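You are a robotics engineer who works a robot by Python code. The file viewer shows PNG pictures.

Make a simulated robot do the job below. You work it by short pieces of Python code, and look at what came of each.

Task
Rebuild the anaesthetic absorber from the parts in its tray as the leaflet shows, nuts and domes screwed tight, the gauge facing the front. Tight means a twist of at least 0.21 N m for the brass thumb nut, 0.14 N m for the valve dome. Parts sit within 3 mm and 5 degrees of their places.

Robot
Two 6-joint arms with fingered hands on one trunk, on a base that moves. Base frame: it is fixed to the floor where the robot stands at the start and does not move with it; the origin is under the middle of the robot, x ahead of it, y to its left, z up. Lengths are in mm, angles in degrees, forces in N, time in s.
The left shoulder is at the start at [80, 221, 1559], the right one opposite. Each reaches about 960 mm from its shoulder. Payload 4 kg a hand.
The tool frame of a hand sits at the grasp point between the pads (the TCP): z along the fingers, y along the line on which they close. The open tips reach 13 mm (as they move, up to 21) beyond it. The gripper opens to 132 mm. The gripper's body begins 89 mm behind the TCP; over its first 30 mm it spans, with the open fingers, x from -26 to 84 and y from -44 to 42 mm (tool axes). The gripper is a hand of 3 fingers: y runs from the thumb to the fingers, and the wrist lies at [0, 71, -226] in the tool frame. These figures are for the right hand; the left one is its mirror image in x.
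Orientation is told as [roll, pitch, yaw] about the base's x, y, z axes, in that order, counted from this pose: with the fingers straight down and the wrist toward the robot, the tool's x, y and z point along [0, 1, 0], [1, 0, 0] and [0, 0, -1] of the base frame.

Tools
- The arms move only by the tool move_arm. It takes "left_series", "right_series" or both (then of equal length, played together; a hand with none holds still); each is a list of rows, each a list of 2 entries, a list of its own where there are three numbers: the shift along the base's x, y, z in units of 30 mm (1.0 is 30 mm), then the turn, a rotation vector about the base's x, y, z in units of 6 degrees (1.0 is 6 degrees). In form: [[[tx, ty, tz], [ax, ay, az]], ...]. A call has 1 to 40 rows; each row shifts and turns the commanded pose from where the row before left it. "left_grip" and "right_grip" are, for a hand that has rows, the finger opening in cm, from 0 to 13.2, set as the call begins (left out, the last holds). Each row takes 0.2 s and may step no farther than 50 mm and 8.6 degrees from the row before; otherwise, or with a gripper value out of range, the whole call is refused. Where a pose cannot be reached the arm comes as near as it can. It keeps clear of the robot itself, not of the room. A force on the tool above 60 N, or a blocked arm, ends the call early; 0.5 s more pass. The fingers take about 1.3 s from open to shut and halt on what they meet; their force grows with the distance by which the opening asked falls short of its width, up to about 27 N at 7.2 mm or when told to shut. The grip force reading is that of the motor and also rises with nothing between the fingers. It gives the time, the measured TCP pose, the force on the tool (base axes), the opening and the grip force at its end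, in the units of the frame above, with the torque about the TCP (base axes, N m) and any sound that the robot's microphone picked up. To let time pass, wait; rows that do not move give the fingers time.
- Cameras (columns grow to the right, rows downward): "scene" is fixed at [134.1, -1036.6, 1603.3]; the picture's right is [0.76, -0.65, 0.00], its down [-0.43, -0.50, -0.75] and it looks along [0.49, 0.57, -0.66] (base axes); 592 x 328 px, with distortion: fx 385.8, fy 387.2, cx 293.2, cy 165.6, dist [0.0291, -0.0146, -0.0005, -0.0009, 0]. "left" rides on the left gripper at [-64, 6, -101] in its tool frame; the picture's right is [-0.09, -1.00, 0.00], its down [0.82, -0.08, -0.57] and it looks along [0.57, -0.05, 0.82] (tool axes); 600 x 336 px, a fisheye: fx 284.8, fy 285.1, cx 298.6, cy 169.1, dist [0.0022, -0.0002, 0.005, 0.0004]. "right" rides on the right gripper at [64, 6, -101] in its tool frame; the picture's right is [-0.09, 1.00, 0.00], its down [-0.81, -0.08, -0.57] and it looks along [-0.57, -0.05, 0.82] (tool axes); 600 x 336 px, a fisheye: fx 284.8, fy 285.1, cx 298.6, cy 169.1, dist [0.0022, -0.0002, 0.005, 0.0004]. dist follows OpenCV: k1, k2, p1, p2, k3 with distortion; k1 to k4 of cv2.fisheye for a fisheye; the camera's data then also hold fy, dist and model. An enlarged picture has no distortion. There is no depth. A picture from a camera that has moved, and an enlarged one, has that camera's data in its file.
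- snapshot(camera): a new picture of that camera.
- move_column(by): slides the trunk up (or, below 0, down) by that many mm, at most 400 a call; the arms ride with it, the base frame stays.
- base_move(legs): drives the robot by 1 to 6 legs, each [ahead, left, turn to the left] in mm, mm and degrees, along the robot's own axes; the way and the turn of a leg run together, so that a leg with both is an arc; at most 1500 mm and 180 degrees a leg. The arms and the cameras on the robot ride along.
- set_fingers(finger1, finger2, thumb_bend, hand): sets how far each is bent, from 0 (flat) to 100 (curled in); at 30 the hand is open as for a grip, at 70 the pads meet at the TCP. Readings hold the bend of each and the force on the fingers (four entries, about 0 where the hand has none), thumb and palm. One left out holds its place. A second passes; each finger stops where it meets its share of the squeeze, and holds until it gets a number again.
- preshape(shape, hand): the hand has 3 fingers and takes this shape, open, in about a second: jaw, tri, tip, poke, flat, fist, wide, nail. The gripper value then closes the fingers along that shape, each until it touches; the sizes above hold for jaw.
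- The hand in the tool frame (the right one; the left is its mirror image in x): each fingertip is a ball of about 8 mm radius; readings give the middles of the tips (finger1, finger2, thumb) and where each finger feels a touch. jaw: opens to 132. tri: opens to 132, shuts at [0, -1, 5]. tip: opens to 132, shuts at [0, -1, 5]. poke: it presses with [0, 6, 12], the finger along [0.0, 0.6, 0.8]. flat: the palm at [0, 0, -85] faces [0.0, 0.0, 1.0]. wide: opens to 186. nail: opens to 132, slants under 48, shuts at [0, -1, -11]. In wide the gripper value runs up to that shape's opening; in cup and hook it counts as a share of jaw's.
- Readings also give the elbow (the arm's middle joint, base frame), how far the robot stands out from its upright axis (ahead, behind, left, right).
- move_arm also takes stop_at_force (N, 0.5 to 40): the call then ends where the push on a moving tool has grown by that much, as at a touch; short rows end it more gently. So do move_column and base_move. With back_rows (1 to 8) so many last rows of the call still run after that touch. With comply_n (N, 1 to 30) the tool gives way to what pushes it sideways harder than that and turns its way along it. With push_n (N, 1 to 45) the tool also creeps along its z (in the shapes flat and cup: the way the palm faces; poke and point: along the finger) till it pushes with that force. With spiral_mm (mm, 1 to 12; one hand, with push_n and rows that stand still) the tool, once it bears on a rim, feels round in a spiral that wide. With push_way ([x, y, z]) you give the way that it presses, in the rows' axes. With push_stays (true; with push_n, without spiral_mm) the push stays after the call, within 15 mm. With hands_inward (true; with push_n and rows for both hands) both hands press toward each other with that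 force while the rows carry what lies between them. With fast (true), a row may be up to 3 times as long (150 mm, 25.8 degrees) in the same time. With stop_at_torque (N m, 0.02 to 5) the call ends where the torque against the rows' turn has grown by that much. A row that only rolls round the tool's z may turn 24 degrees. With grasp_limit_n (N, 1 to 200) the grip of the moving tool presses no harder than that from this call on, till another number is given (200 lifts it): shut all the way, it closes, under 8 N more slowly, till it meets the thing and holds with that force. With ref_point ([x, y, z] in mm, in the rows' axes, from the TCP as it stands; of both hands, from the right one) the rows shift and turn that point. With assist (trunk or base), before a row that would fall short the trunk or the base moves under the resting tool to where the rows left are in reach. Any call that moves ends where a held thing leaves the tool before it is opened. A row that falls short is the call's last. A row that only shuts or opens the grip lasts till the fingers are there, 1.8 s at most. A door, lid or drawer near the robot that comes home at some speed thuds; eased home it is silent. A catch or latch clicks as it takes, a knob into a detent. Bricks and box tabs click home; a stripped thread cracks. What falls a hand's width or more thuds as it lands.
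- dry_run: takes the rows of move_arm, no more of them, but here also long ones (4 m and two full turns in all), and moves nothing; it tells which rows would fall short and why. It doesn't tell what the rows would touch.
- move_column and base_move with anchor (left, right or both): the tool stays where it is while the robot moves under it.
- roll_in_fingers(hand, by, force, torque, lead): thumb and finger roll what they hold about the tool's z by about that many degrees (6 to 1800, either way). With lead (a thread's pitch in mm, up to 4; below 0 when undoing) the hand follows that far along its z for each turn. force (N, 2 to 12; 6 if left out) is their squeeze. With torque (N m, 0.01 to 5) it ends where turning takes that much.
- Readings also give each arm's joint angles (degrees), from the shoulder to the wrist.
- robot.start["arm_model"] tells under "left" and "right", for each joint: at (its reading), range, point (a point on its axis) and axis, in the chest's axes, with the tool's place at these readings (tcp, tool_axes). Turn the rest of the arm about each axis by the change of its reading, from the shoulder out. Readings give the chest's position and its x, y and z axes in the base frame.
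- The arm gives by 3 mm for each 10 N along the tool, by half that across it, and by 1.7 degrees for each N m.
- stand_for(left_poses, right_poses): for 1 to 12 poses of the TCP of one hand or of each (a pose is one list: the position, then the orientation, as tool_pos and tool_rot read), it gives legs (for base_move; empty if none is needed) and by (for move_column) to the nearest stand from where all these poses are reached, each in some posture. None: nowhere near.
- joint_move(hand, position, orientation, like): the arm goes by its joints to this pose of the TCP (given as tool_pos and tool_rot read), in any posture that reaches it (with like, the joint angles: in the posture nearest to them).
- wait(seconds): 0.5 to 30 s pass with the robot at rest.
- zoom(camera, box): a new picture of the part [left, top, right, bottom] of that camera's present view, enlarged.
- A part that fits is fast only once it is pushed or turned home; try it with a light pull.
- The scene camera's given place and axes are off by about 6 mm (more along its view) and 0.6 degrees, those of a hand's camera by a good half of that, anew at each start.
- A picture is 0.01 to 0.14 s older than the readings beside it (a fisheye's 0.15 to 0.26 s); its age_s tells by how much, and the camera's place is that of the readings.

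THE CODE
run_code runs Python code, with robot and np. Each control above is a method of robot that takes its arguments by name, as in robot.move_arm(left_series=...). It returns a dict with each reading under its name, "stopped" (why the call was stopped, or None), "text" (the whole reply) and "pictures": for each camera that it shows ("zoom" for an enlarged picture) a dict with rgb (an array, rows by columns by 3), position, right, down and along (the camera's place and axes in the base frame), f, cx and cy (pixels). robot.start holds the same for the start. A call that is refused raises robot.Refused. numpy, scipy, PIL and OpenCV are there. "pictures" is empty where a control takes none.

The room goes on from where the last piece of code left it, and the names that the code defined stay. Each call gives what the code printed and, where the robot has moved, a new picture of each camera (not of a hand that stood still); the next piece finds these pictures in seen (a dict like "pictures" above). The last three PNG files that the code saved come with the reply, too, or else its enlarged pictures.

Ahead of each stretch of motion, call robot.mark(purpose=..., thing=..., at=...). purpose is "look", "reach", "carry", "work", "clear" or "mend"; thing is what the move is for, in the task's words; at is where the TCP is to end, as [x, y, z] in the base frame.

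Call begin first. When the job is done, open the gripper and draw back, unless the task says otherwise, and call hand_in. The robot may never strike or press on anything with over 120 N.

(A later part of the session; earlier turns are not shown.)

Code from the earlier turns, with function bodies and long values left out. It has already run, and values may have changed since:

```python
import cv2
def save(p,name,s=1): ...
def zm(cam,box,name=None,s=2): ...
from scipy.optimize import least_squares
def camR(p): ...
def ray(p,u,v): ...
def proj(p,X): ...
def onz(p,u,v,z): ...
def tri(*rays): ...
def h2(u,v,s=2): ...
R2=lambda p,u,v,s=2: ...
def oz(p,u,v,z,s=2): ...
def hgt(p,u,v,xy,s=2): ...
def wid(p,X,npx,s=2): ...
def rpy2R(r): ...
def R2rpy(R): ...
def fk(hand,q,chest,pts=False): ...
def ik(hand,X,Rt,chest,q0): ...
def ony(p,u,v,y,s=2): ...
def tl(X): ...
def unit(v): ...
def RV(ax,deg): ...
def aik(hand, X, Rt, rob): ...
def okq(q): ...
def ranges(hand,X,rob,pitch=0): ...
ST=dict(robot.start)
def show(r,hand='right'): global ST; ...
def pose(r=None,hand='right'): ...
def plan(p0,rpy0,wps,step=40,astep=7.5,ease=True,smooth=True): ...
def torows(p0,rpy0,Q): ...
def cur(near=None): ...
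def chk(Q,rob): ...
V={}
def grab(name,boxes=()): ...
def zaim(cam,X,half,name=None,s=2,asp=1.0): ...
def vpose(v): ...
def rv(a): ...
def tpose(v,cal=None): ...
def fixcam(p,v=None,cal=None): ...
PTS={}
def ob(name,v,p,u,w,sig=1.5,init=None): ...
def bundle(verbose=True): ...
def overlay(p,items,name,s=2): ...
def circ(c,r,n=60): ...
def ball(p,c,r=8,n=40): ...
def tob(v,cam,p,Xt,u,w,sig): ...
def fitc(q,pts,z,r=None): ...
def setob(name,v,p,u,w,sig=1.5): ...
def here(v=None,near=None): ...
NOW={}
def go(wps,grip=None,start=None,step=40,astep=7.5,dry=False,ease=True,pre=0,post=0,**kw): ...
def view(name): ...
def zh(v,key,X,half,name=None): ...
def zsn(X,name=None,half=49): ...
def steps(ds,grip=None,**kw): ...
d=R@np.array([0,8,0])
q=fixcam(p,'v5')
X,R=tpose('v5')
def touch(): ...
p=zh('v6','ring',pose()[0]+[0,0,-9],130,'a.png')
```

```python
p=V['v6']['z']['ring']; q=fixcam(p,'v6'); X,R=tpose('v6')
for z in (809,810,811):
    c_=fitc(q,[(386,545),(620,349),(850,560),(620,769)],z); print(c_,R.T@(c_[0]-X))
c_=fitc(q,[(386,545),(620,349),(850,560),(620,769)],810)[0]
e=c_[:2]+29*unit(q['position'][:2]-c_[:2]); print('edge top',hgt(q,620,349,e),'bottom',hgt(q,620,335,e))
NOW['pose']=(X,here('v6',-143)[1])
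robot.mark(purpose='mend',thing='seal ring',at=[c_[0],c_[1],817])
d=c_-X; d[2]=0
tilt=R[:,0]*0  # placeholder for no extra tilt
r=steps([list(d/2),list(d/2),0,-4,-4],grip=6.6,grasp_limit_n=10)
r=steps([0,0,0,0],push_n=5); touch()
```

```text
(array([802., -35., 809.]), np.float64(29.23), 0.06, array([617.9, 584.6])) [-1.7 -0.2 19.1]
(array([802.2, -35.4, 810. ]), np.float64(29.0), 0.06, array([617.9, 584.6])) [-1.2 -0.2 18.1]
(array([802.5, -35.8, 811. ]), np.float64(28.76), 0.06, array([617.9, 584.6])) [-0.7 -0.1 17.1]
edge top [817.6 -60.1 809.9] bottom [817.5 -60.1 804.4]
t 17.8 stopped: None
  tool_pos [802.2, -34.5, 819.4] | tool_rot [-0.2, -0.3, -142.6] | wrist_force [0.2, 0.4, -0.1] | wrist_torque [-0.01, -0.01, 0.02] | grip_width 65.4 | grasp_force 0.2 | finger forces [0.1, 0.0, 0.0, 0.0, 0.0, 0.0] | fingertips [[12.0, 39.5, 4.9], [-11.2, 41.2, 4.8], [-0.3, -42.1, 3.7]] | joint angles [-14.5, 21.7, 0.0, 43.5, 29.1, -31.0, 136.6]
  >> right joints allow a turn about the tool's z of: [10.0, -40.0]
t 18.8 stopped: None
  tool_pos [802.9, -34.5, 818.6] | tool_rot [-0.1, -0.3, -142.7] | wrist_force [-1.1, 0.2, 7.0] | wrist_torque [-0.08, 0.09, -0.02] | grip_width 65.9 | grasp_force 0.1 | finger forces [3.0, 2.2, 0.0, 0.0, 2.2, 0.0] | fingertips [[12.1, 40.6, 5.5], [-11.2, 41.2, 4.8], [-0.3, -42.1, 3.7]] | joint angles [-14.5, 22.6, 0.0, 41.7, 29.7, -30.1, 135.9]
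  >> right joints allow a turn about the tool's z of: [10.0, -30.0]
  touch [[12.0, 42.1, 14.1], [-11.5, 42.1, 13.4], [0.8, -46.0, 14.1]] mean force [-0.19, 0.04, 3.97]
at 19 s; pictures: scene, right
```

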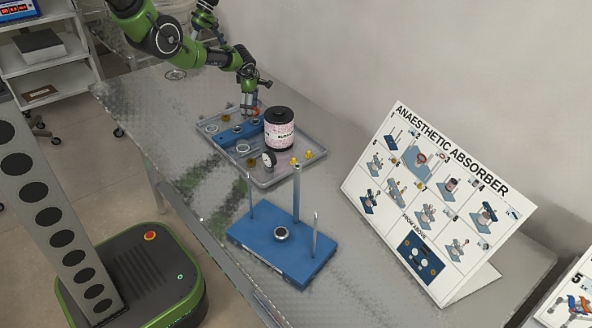

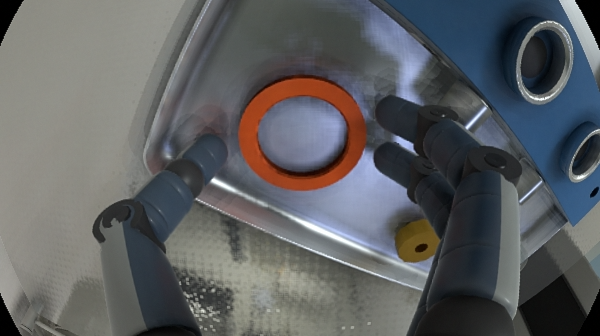

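```python
view('v7'); X,R=tpose('v7'); NOW['pose']=here('v7',-143)
RING=np.array([802.2,-35.4,810.]); ey=np.array([np.cos(np.radians(217)),np.sin(np.radians(217)),0])
T=RING+25*ey
robot.mark(purpose='mend',thing='seal ring',at=[T[0],T[1],812])
r=go([((X[0]-2,X[1]-1.5,836),(0,0,-143)),((T[0],T[1],856),(0,0,-143))],step=15)
r=show(robot.preshape(shape='nail',hand='right'))
r=go([((T[0],T[1],828),(0,0,-143))],grip=1.9,step=4,ease=False)
view('v8'); p=zh('v8','ring',pose()[0]+[0,0,-5],130,'a.png'); s_=zsn((785,-45,825),'b.png')
```

```text
v7 pose [802.3 -34.8 819.3] [  -0.1   -0.3 -142.7]
t 20.4 stopped: None
  tool_pos [781.2, -50.6, 853.2] | tool_rot [-0.4, 0.2, -143.1] | wrist_force [-0.1, 0.6, 0.1] | wrist_torque [0.01, 0.02, -0.01] | grip_width 65.9 | grasp_force 0.1 | finger forces [0.0, 0.0, 0.0, 0.0, 0.1, 0.0] | fingertips [[12.1, 40.6, 5.5], [-11.2, 41.2, 4.8], [-0.3, -42.1, 3.7]] | joint angles [-13.1, 13.2, 0.0, 62.3, 23.9, -40.3, 142.9]
  >> right joints allow a turn about the tool's z of: [10.0, -80.0]
  cmd [ 782.2  -50.4  856.     0.     0.  -143. ]
t 21.3 stopped: None
  tool_pos [781.7, -50.9, 853.4] | tool_rot [-0.4, 0.2, -143.1] | wrist_force [-0.7, -0.3, -0.3] | wrist_torque [0.07, -0.01, -0.01] | grip_width 131.4 | grasp_force 0.0 | finger forces [0.1, 0.1, 0.0, 0.1, 0.0, 0.1] | fingertips [[11.9, 72.9, 6.2], [-12.5, 72.2, 6.2], [0.0, -75.6, 3.8]] | joint angles [-13.0, 13.3, 0.0, 62.2, 23.9, -40.3, 142.8]
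t 23.3 stopped: None
  tool_pos [781.0, -50.0, 824.9] | tool_rot [-0.4, 0.2, -143.1] | wrist_force [-0.4, 0.0, 0.4] | wrist_torque [0.0, -0.02, 0.02] | grip_width 22.2 | grasp_force 1.7 | finger forces [0.0, 0.0, 0.1, 0.1, 0.0, 0.0] | fingertips [[12.2, 19.6, -10.9], [-12.5, 18.6, -10.6], [-0.5, -19.8, -11.9]] | joint angles [-13.1, 15.7, 0.0, 53.6, 27.4, -34.7, 138.5]
  >> right joints allow a turn about the tool's z of: [10.0, -60.0]
  cmd [ 782.2  -50.4  828.     0.     0.  -143. ]
v8 pose [781.  -50.3 825.2] [  -0.4    0.1 -143. ]
at 23 s; pictures: scene, right, a.png, b.png
```

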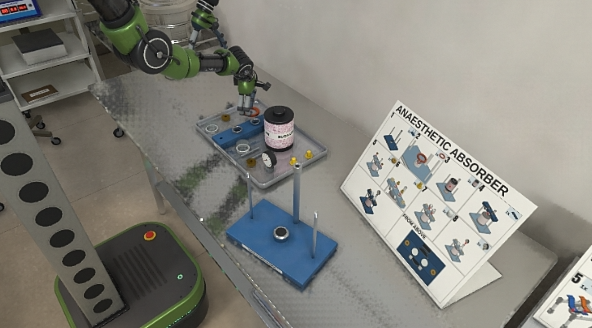

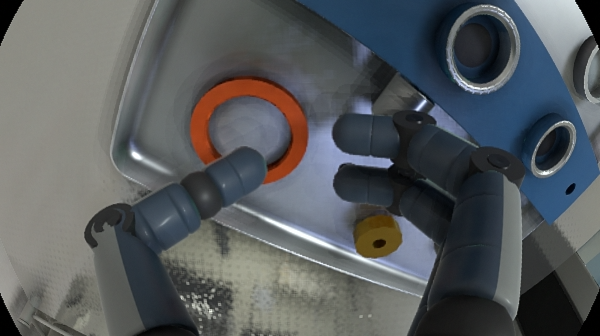

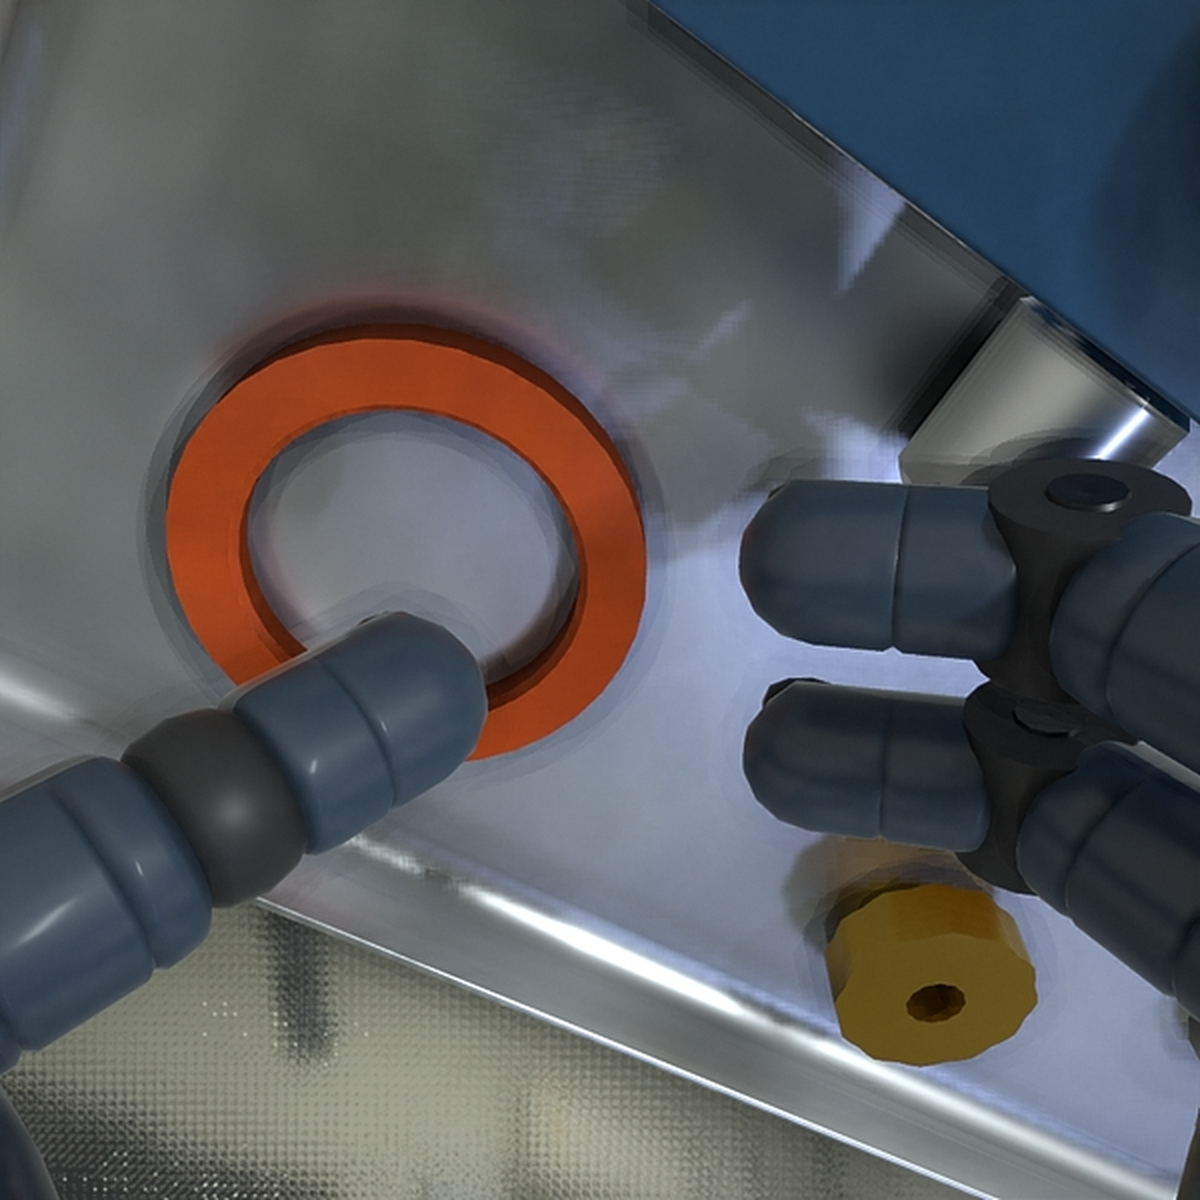

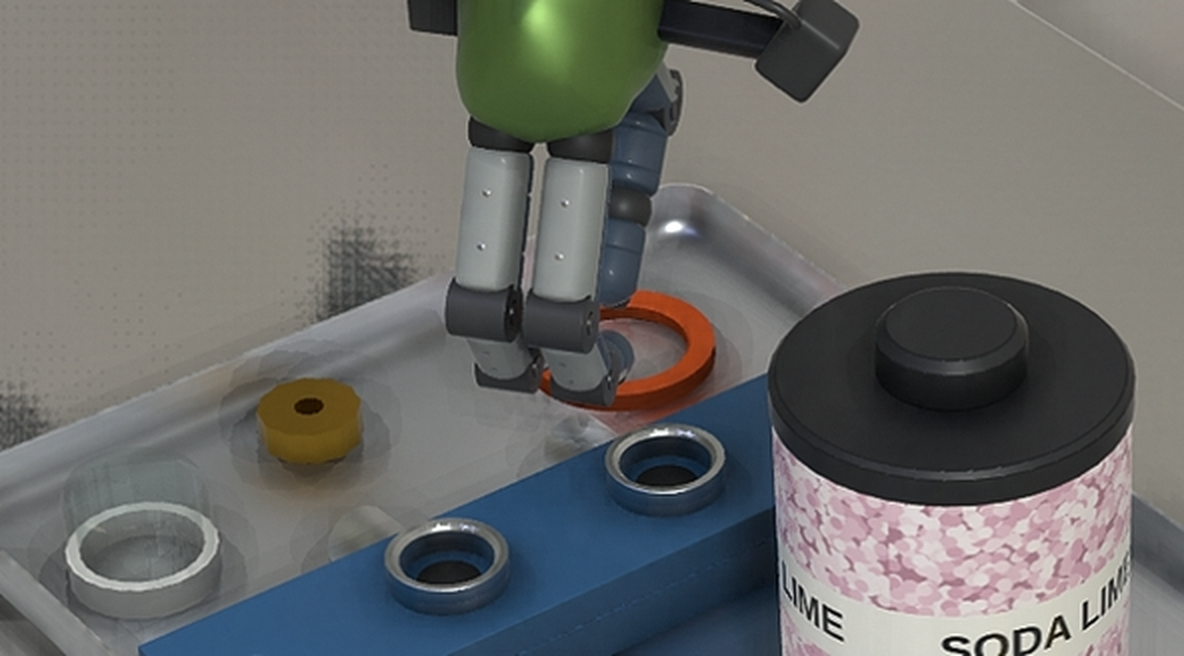

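```python
ROB=(212,25,1558)
print(aik('right',[781.0,-50.0,824.9],rpy2R([-0.4,0.2,-143.1]),ROB))
for yaw in (-150,-155,-158,-161,-165):
    ey=np.array([np.cos(np.radians(yaw)),np.sin(np.radians(yaw)),0]); T=RING+25*ey
    for z in (803,830,880):
        j,D=aik('right',[T[0],T[1],z],rpy2R([0,0,yaw]),ROB); print(yaw,T[:2],z,j.round(),round(D))
q=fixcam(V['v2']['z']['hole'],'v2'); print('port',oz(q,300,872,819),oz(q,398,978,819),oz(q,420,738,819),oz(q,535,860,819))
q=fixcam(V['v8']['z']['ring'],'v8'); print(fitc(q,[(166,520),(390,339),(646,565),(530,742)],810),oz(q,936,1002,820.2))
```

```text
(array([-13.1,  16.1,   0. ,  52.8,  27.7, -34.7, 138.3]), np.float64(676.0406427531481))
-150 [780.5 -47.9] 803 [-15.  18.   0.  45.  22. -27. 148.] 691
-150 [780.5 -47.9] 830 [-15.  15.   0.  55.  18. -33. 153.] 670
-150 [780.5 -47.9] 880 [-15.  11.   0.  69.  14. -43. 157.] 634
-155 [779.5 -46. ] 803 [-16.  18.   0.  46.  14. -25. 160.] 690
-155 [779.5 -46. ] 830 [-16.  15.   0.  56.  11. -32. 163.] 669
-155 [779.5 -46. ] 880 [-16.  11.   0.  70.   9. -42. 166.] 632
-158 [779.  -44.8] 803 [-16.  18.   0.  46.   9. -25. 168.] 689
-158 [779.  -44.8] 830 [-16.  15.   0.  56.   7. -31. 170.] 669
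-158 [779.  -44.8] 880 [-16.  11.   0.  70.   5. -41. 172.] 632
-161 [778.6 -43.5] 803 [-17.  18.   0.  46.   3. -24. 176.] 689
-161 [778.6 -43.5] 830 [-17.  14.   0.  56.   2. -31. 176.] 668
-161 [778.6 -43.5] 880 [-17.  11.   0.  70.   2. -41. 177.] 632
-165 [778.1 -41.9] 803 [ -18.   18.    0.   46.   -4.  -24. -174.] 689
-165 [778.1 -41.9] 830 [ -18.   14.    0.   56.   -4.  -31. -175.] 668
-165 [778.1 -41.9] 880 [ -18.   11.    0.   70.   -3.  -41. -176.] 632
port [762.7 -79.7 819. ] [742.5 -79.  819. ] [763.2 -99.7 819. ] [740.6 -99.8 819. ]
(array([801.1, -35. , 810. ]), np.float64(29.1), 0.07, array([409. , 576.6])) [703.2 -17.  820.2]
at 23 s; pictures: none, as the robot has not moved
```

```python
def onx(q,u,w,x):
    o,d=ray(q,*h2(u,w)); return o+d*(x-o[0])/d[0]
q=fixcam(V['v8']['z']['ring'],'tool')
print('f1 dist hub',onx(q,1088,490,22),'disc ends',onx(q,990,495,21),onx(q,1190,505,21),onx(q,1090,460,21),'f2 hub',onx(q,1050,716,-2))
print('nail f2',onx(q,800,680,-7),'thumb joint',onx(q,220,805,0))
qf=fixcam(V['v8']['pic'],'tool'); o,d=ray(qf,492,161); print('f1 knuckle',o+d*(23-o[0])/d[0])
for yaw,off in [(-157,0),(-157,-4),(-157,-7)]:
    R=rpy2R([0,0,yaw]); T=np.r_[801.5,-35.2,803]+R@np.array([off,25,0])
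    print(yaw,off,T,[ (T+R@np.array([21,y,-20])) for y in (20,30,40,49)])
```

```text
f1 dist hub [ 22.   40.3 -22. ] disc ends [ 21.   33.4 -19.3] [ 21.   47.6 -24.1] [ 21.   43.4 -14. ] f2 hub [ -2.   41.2 -20. ]
nail f2 [-7.  20.  -3.5] thumb joint [  0.  -36.4 -26.9]
f1 knuckle [ 23.   52.9 -51.1]
-157 0 [778.5 -45.  803. ] [array([768.3, -72.1, 823. ]), array([759.1, -76. , 823. ]), array([749.9, -79.9, 823. ]), array([741.6, -83.4, 823. ])]
-157 -4 [776.9 -41.3 803. ] [array([766.7, -68.4, 823. ]), array([757.5, -72.3, 823. ]), array([748.3, -76.2, 823. ]), array([740. , -79.8, 823. ])]
-157 -7 [775.8 -38.5 803. ] [array([765.5, -65.7, 823. ]), array([756.3, -69.6, 823. ]), array([747.1, -73.5, 823. ]), array([738.9, -77. , 823. ])]
at 23 s; pictures: none, as the robot has not moved
```

```python
NOW['pose']=here('v8',-143)
R=rpy2R([0,0,-156.5]); T=np.r_[801.5,-35.2,803]+R@np.array([-5.5,24,0]); print(T)
robot.mark(purpose='mend',thing='seal ring',at=list(T))
r=go([((T[0],T[1],820),(0,0,-156.5)),((T[0],T[1],805),(0,0,-156.5))],grip=1.6,step=5,astep=4,ease=False,stop_at_force=3)
touch()
view('v9'); p=zh('v9','ring',pose()[0]+[8,4,0],130,'a.png')
```

```text
[777.3 -39.7 803. ]
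t 25.2 stopped: None
  tool_pos [777.4, -38.8, 805.2] | tool_rot [0.2, -0.1, -156.3] | wrist_force [-0.6, 1.6, 0.0] | wrist_torque [0.01, 0.04, -0.02] | grip_width 16.1 | grasp_force 0.0 | finger forces [0.1, 0.1, 0.1, 0.0, 0.1, 0.0] | fingertips [[13.0, 16.1, -11.1], [-11.9, 15.6, -11.6], [0.3, -17.0, -11.7]] | joint angles [-16.9, 16.9, 0.0, 48.1, 9.8, -25.3, 165.8]
  >> right joints allow a turn about the tool's z of: [0.0, -60.0]
  cmd [ 777.3  -39.7  805.     0.     0.  -156.5]
  touch None mean force None
v9 pose [777.3 -39.8 805.4] [   0.2   -0.1 -156.2]
at 25 s; pictures: scene, right, a.png
```

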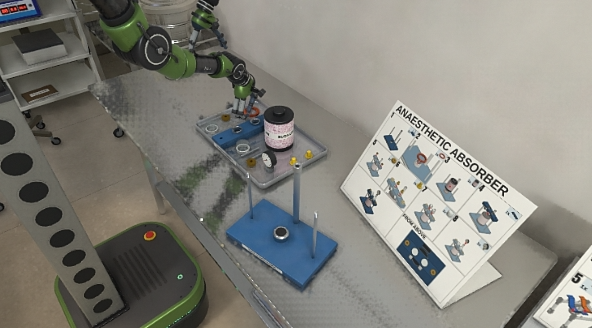

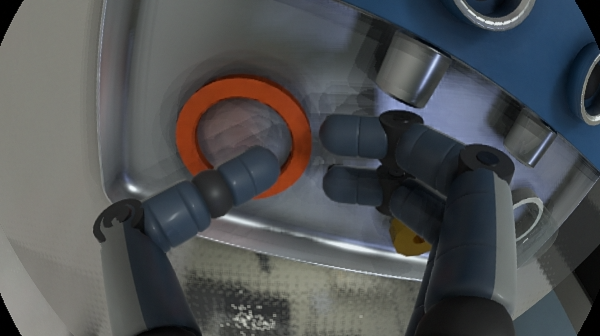

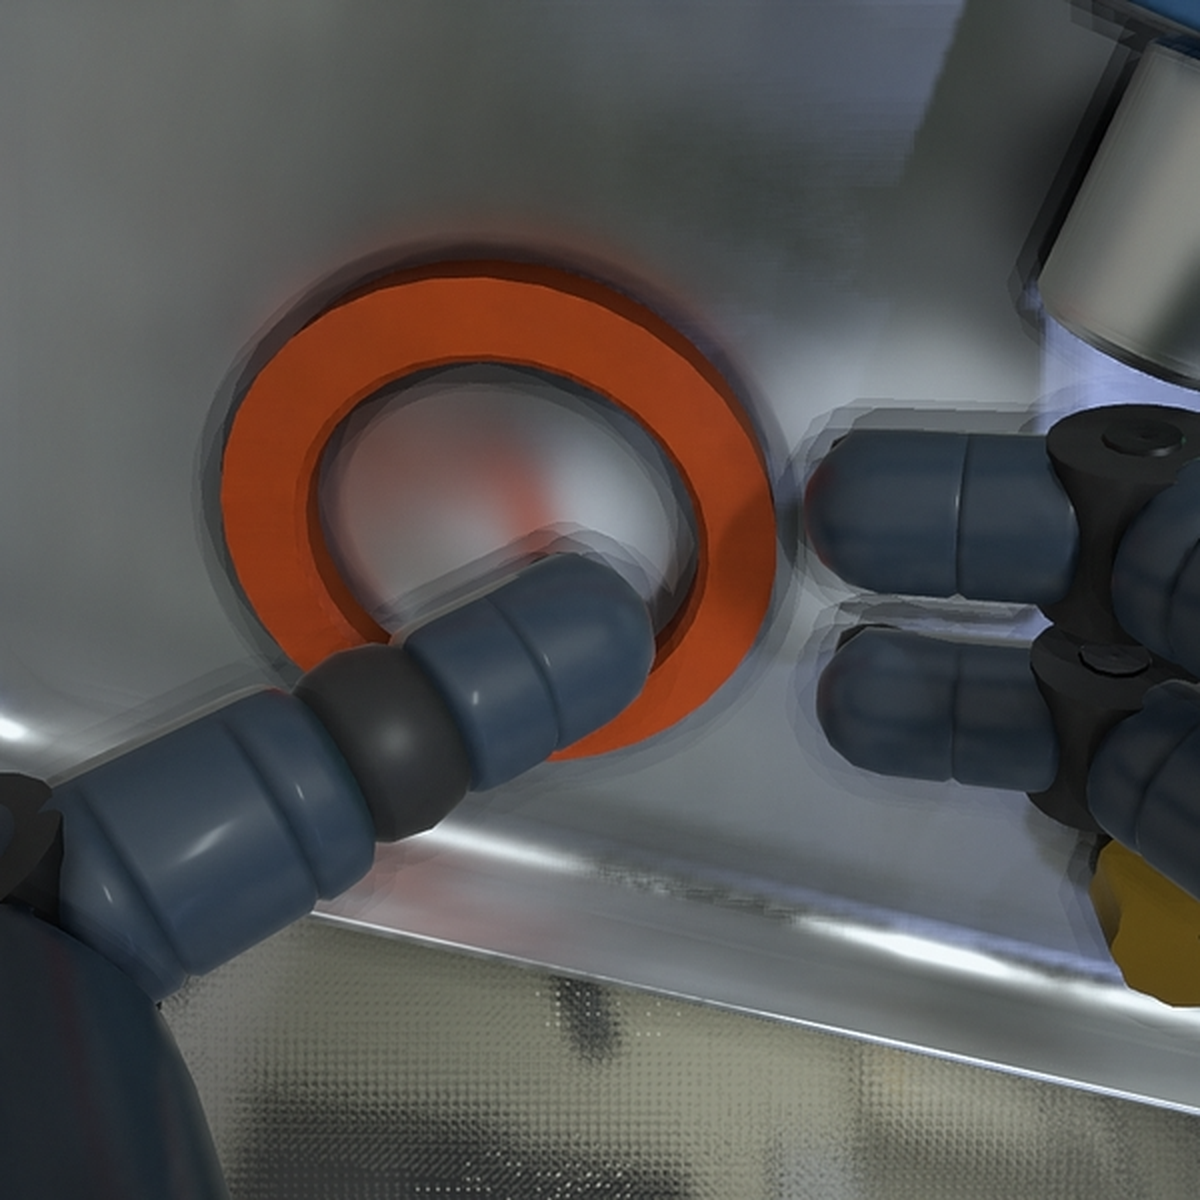

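```python
X,R=tpose('v9'); d=R@np.array([3,0,0]); d[2]=-1
r=steps([list(d),0,0,0],push_n=3); touch()
r=steps([0,0,0,0,0],grip=0,push_n=3,grasp_limit_n=5); touch()
view('v10'); p=zh('v10','ring',pose()[0]+[8,4,0],130,'a.png')
```

```text
t 26.3 stopped: None
  tool_pos [780.3, -42.0, 802.1] | tool_rot [0.2, 0.1, -156.4] | wrist_force [-0.7, 1.3, 2.3] | wrist_torque [0.02, -0.03, -0.01] | grip_width 15.9 | grasp_force 0.0 | finger forces [0.7, 0.1, 0.1, 0.1, 2.7, 0.0] | fingertips [[13.0, 16.1, -11.1], [-11.9, 15.6, -11.6], [0.0, -16.3, -12.8]] | joint angles [-16.5, 17.6, 0.0, 46.3, 10.8, -24.2, 164.5]
  >> right joints allow a turn about the tool's z of: [0.0, 0.0]
  touch [[19.1, 44.1, -22.7], None, [-1.6, -14.1, -2.5]] mean force [-0.62, 0.43, 1.44]
t 28.3 stopped: None
  tool_pos [780.2, -42.3, 802.0] | tool_rot [0.2, 0.0, -156.1] | wrist_force [0.6, -1.2, 3.7] | wrist_torque [0.01, -0.01, 0.01] | grip_width 0.0 | grasp_force 5.3 | finger forces [2.9, 1.6, 0.1, 0.0, 4.8, 0.1] | fingertips [[12.3, 8.2, -11.1], [-12.0, 7.8, -10.7], [-0.2, -8.0, -13.4]] | joint angles [-16.5, 17.6, 0.0, 46.3, 10.8, -24.3, 164.4]
  >> right joints allow a turn about the tool's z of: [0.0, 0.0]
  touch [[8.0, 1.6, -6.4], [-7.9, 2.6, -5.8], [-0.2, -3.4, -6.8]] mean force [0.61, -0.55, 2.94]
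v10 pose [779.1 -43.  802.3] [   0.2   -0.  -156.1]
at 28 s; pictures: scene, right, a.png
```

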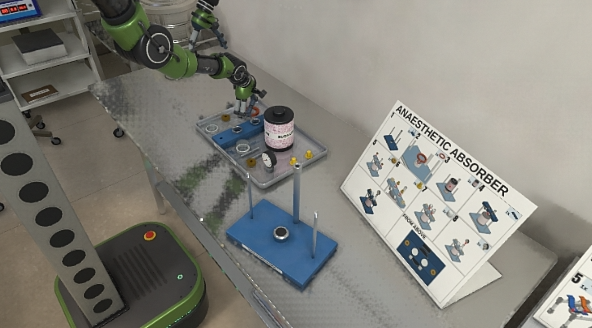

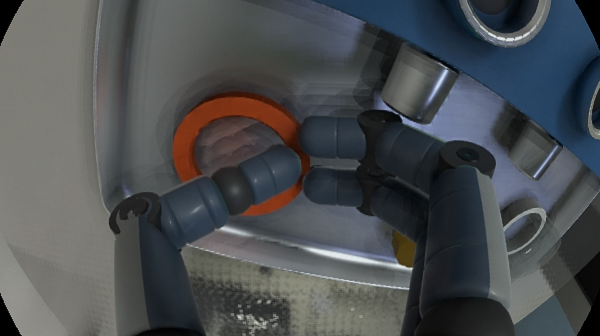

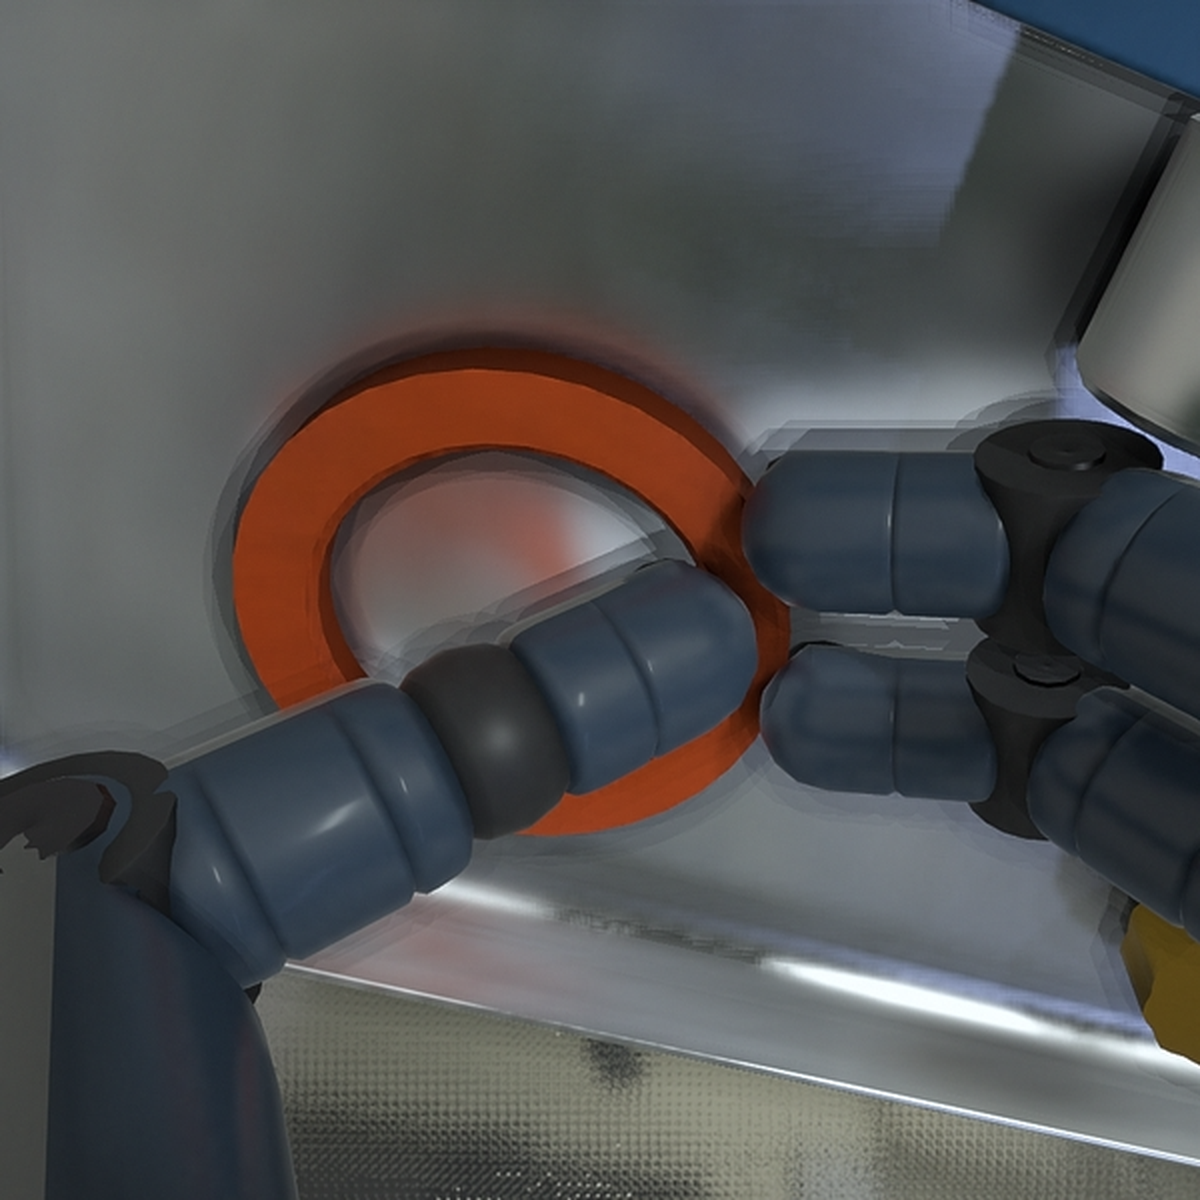

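```python
robot.mark(purpose='carry',thing='seal ring',at=[490,-557,840])
r=steps([4,8,8,8,[0,0,8,0,0,2]]); touch()
view('v11'); p=zh('v11','ring',pose()[0]+[18,8,0],130,'a.png'); s_=zsn(pose()[0]+[10,5,0],'b.png')
```

```text
t 29.8 stopped: None
  tool_pos [778.1, -42.9, 837.3] | tool_rot [0.3, -0.2, -154.4] | wrist_force [-0.1, 0.5, 0.1] | wrist_torque [-0.01, 0.02, 0.01] | grip_width 0.0 | grasp_force 5.2 | finger forces [1.8, 1.5, 0.0, 0.0, 2.9, 0.1] | fingertips [[11.7, 8.4, -10.0], [-12.0, 7.8, -10.7], [0.3, -8.3, -11.9]] | joint angles [-16.1, 13.6, 0.0, 58.8, 10.6, -33.1, 163.7]
  >> right joints allow a turn about the tool's z of: [0.0, -80.0]
  touch [[9.6, 2.2, -6.3], [-8.7, 1.3, -5.8], [-0.1, -3.1, -7.0]] mean force None
v11 pose [778.1 -43.7 837.8] [   0.3   -0.1 -154.4]
at 30 s; pictures: scene, right, a.png, b.png
```

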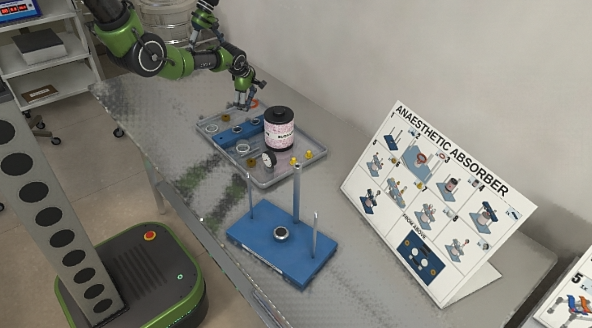

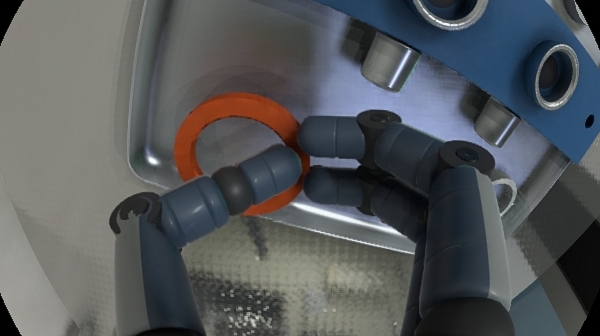

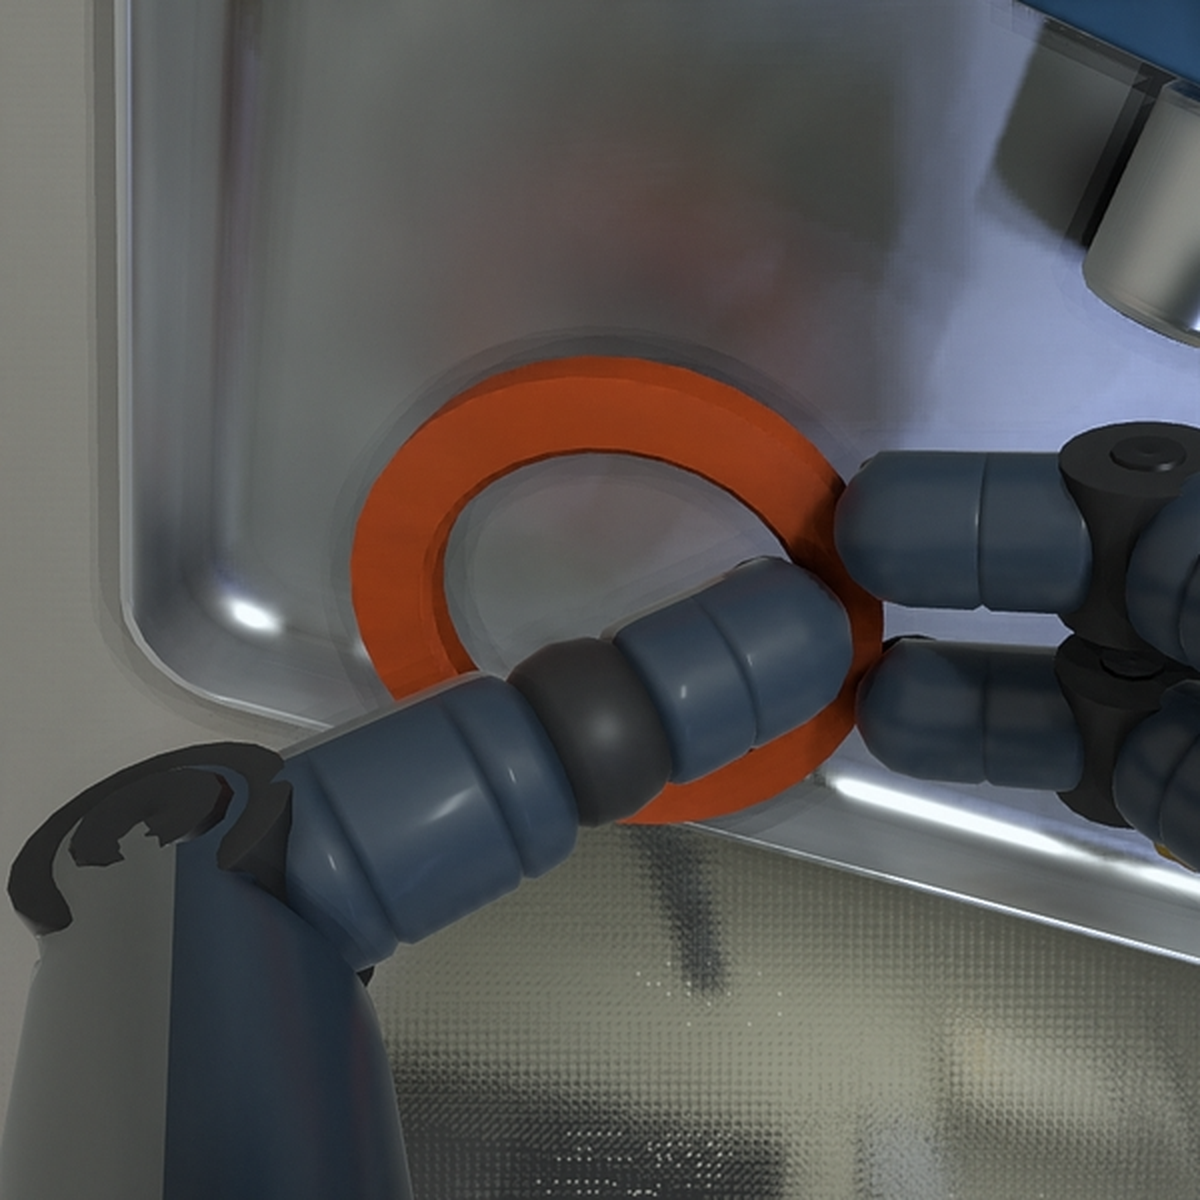

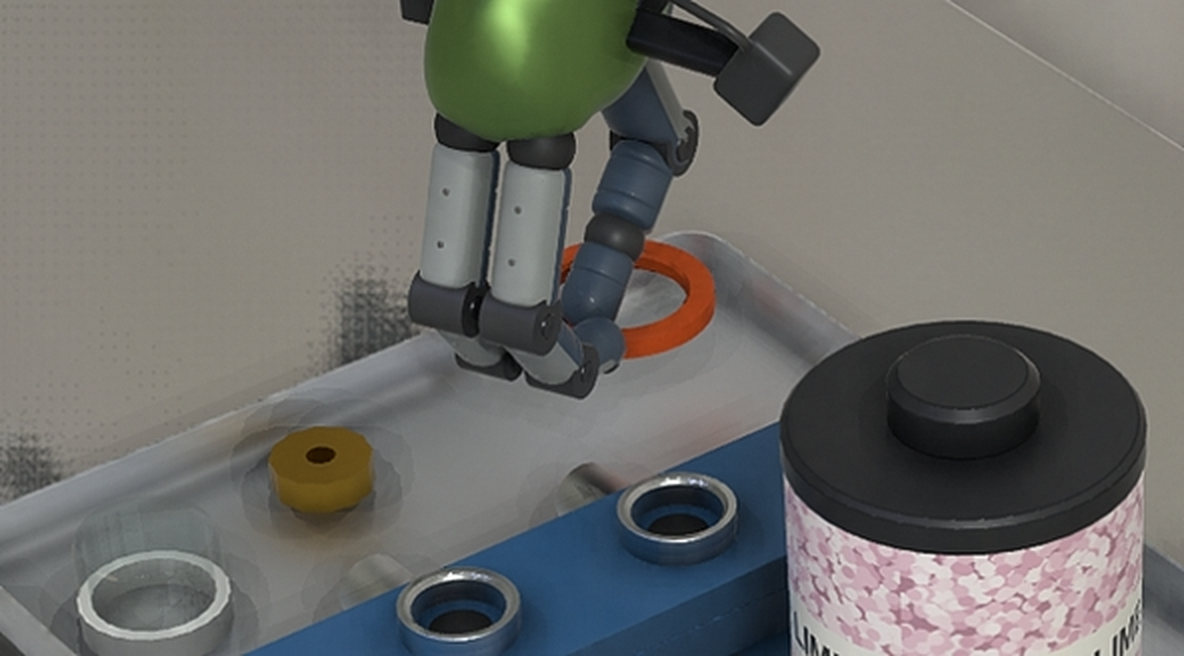

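```python
def fit3(sets,c0,n0=(0,0,1)):
    """sets: (cam, pts(2x px), radius, offset along normal); returns centre, normal"""
    n0=unit(n0); a=unit(np.cross(n0,[0.1,1,0.2])); b=np.cross(n0,a)
    def res(x):
        n=unit(n0+x[3]*a+x[4]*b); out=[]
        for q,pts,r_,off in sets:
            c=x[:3]+off*n
            for u,w in pts:
                o,d=ray(q,*h2(u,w)); P=o+d*((c-o)@n)/(d@n); out.append(np.linalg.norm(P-c)-r_)
        return np.array(out)
    s=least_squares(res,np.r_[c0,0,0]); return s.x[:3],unit(n0+s.x[3]*a+s.x[4]*b),s.fun.round(2)
def orange_edge(p,cen,angs,rmax=600):
    im=cv2.resize(p['rgb'],None,fx=2,fy=2,interpolation=cv2.INTER_CUBIC).astype(float); m=(im[...,0]-im[...,2])/(im.sum(2)+10)>0.33; out=[]
    for a in np.radians(angs):
        rr=np.arange(rmax); u=(cen[0]+rr*np.cos(a)).round().astype(int); w=(cen[1]+rr*np.sin(a)).round().astype(int); ok=(u>=0)&(w>=0)&(u<im.shape[1])&(w<im.shape[0]); k=np.where(m[w[ok],u[ok]])[0]
        if len(k): out.append((round(np.degrees(a)),(int(u[k[0]]),int(w[k[0]])),(int(u[k[-1]]),int(w[k[-1]]))))
    return out
p=V['v11']['z']['ring']; q=fixcam(p,'tool')
print(orange_edge(p,(615,600),[160,180,200,220,240,260,280,300,320,5,45,60,80]))
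X,R=tpose('v11'); qs=fixcam(s_); qs=dict(qs); qs['position']=R.T@(qs['position']-X); M=camR(qs)@R; qs['right'],qs['down'],qs['along']=M
c_,n_,e=fit3([(q,[(351,575),(368,660),(365,510),(410,445),(590,376),(700,393),(790,452),(883,620),(790,787),(670,824)],29,0),(qs,[(650,241),(716,293),(690,254)],29,0)],(0,-24,-12),(0,0,-1))
print(c_,(n_*100).round(1),e)
a=unit(np.cross(n_,[1,0,0])); b=np.cross(n_,a); t=np.linspace(0,2*np.pi,80)
cc=lambda r_,off: c_+off*n_+r_*(np.outer(np.cos(t),a)+np.outer(np.sin(t),b))
overlay(q,[cc(29,0),cc(29,-5.5),cc(21,-1)],'a.png'); overlay(qs,[cc(29,0),cc(29,-5.5),cc(21,-1)],'b.png')
```

```text
[(160, (466, 654), (386, 683)), (180, (444, 600), (353, 600)), (200, (446, 538), (364, 509)), (220, (482, 488), (416, 433)), (240, (534, 461), (488, 380)), (260, (589, 451), (572, 358)), (280, (640, 456), (657, 364)), (300, (690, 470), (736, 390)), (320, (737, 498), (806, 440)), (5, (851, 621), (881, 623)), (45, (762, 747), (796, 781)), (60, (715, 773), (736, 809)), (80, (651, 803), (654, 822))]
[ -0.3 -25.3  -7.3] [  3.3  -1.6 -99.9] [ 0.2  0.7 -0.1 -0.4 -0.2  0.3 -0.2  0.3  0.1  0.  -0.4  0.4  0.1]
at 30 s; pictures: a.png, b.png
```

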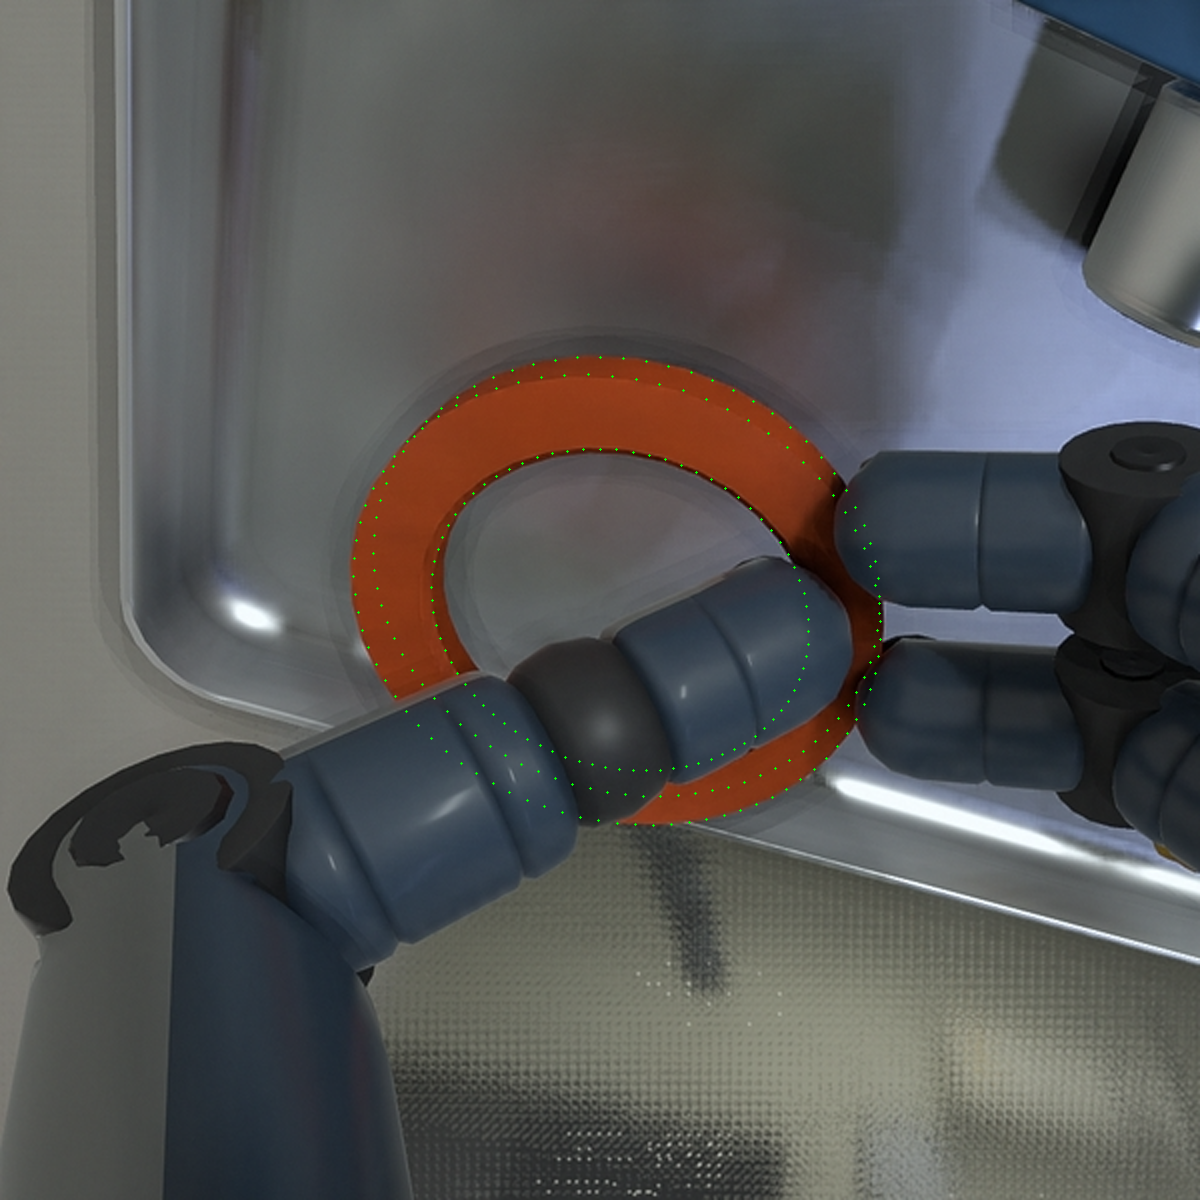

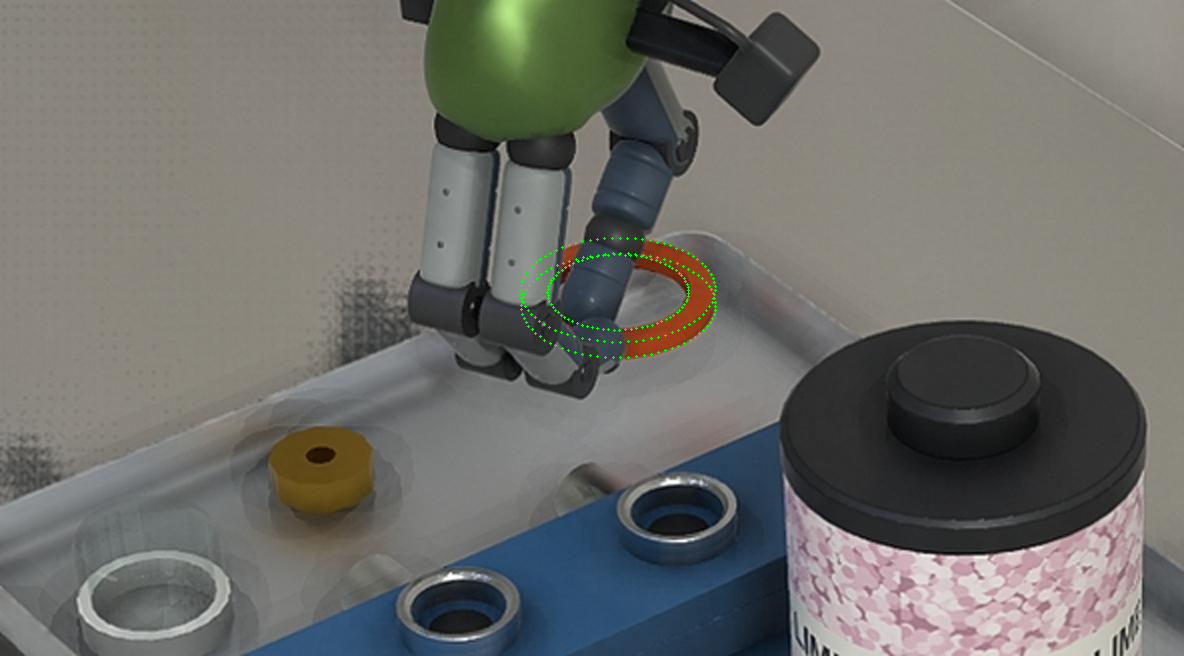

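```python
RC=np.array([-0.3,-25.3,-1.8])
def tcp_for(X,rpy,off): return np.array(X,float)-rpy2R(rpy)@np.array(off,float)
rp=(0,7,-195); print((rpy2R(rp)@[0,-50,0]))
SP=PTS['spig'].copy(); T=tcp_for(SP+[0,0,30],rp,RC); print(T)
NOW['pose']=here('v11',-154)
wp=[((745,-70,915),(0,0,-152)),((620,-260,1005),(0,0,-165)),((505,-460,1030),(0,2,-188)),((T[0],T[1]+3,975),(0,6,-195)),(T,rp)]
go(wp,dry=True)
```

```text
[ 47.9 -12.8   6.1]
[ 489.7 -551.   864.5]
[ 772.  -47.  856.    0.   -0. -154.] [-16.  11.   0.  65.  11. -38. 163.] 645 
[ 758.  -58.  892.    0.   -0. -152.] [-15.   7.   0.  77.  12. -46. 162.] 608 
[ 740.  -75.  922.    0.    0. -152.] [-13.   3.   0.  87.  12. -52. 160.] 571 
[ 719. -101.  944.    0.    0. -153.] [-10.  -2.   0.  96.  13. -56. 159.] 537 
[ 699. -130.  961.    0.    0. -155.] [ -6.  -5.   0. 103.  14. -60. 158.] 508 
[ 679. -161.  976.    0.    0. -157.] [ -1.  -9.   0. 108.  15. -63. 156.] 482 
[ 660. -194.  987.    0.    0. -160.] [  4. -12.   0. 113.  17. -65. 153.] 460 
[ 640. -226.  997.    0.    0. -162.] [ 10. -14.   0. 117.  19. -67. 150.] 442 
[ 620. -260. 1005.    0.    0. -165.] [ 17. -16.   0. 120.  21. -70. 146.] 427 
[ 599. -292. 1011.    0.    0. -168.] [ 25. -18.   0. 122.  24. -72. 142.] 416 
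[ 577. -325. 1017.    0.    0. -172.] [ 33. -19.   0. 124.  26. -74. 139.] 407 
[ 555. -357. 1022.    0.    1. -176.] [ 41. -19.   0. 125.  28. -76. 136.] 402 
[ 535. -391. 1026.    0.    1. -180.] [ 49. -18.   0. 125.  30. -78. 133.] 402 
[ 517. -426. 1029.    0.    1. -184.] [ 56. -16.   0. 123.  32. -80. 131.] 408 
[ 504. -463. 1030.    0.    2. -188.] [ 62. -13.   0. 121.  33. -81. 129.] 421 
[ 497. -500. 1019.    0.    3. -191.] [ 67. -10.   0. 116.  35. -80. 127.] 447 
[ 492. -533.  998.    0.    5. -194.] [ 70.  -7.   0. 109.  37. -76. 123.] 479 
[ 490. -549.  963.    0.    6. -195.] [ 72.  -6.   0. 102.  39. -71. 119.] 512 
[ 490. -550.  924.    0.    7. -195.] [ 72.  -5.   0.  94.  42. -66. 114.] 543 
[ 490. -551.  884.    0.    7. -195.] [ 72.  -4.   0.  87.  44. -61. 108.] 574 
[ 490. -551.  865.    0.    7. -195.] [ 72.  -3.   0.  82.  46. -59. 105.] 590 
21 every row is in reach
right fingertips at the last pose, as now bent (base frame): [[479.0, -559.0, 872.0], [485.0, -536.0, 873.0], [498.0, -552.0, 876.0]]
at 30 s; pictures: scene
```

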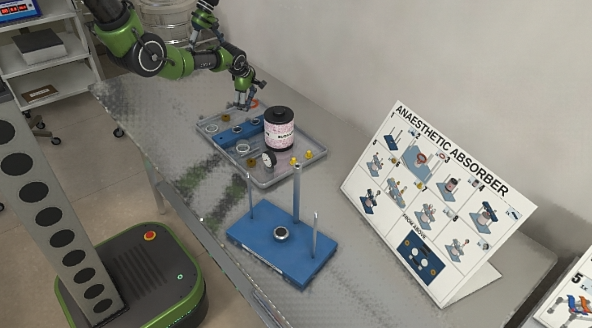

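```python
rp=(0,-7,-195); T=tcp_for(SP+[0,0,28],rp,RC); print(T)
wp=[((745,-70,915),(0,0,-152)),((615,-260,1005),(0,0,-165)),((490,-460,1030),(0,-2,-188)),((480,-546,965),(0,-6,-195)),(T,rp)]
robot.mark(purpose='carry',thing='seal ring',at=list(tcp_for(SP,rp,RC)))
r=go(wp,step=36); touch()
view('v12'); p=zh('v12','spig',SP+[0,0,10],110,'a.png'); V['v12']['scene']=zsn(SP+[-5,0,20],'b.png')
```

```text
[ 489.3 -550.9  868.7]
t 35.5 stopped: None
  tool_pos [490.4, -549.1, 866.4] | tool_rot [0.0, -6.8, 165.0] | wrist_force [0.0, 0.0, -0.8] | wrist_torque [-0.03, -0.01, 0.01] | grip_width 0.0 | grasp_force 4.7 | finger forces [1.5, 1.3, 0.0, 0.1, 2.9, 0.0] | fingertips [[12.1, 5.8, -10.4], [-12.1, 6.8, -12.2], [0.4, -8.0, -13.4]] | joint angles [65.5, 0.6, 0.0, 81.3, 28.6, -62.4, 120.6]
  >> right joints allow a turn about the tool's z of: [30.0, -120.0]
  cmd [ 489.3 -550.9  868.7    0.    -7.  -195. ]
  touch [[7.8, 1.5, -3.1], [-6.7, 1.2, -4.6], [0.5, -6.1, -2.7]] mean force None
v12 pose [ 490.3 -549.1  866.5] [ -0.1  -6.8 165. ]
at 35 s; pictures: scene, right, a.png, b.png
```

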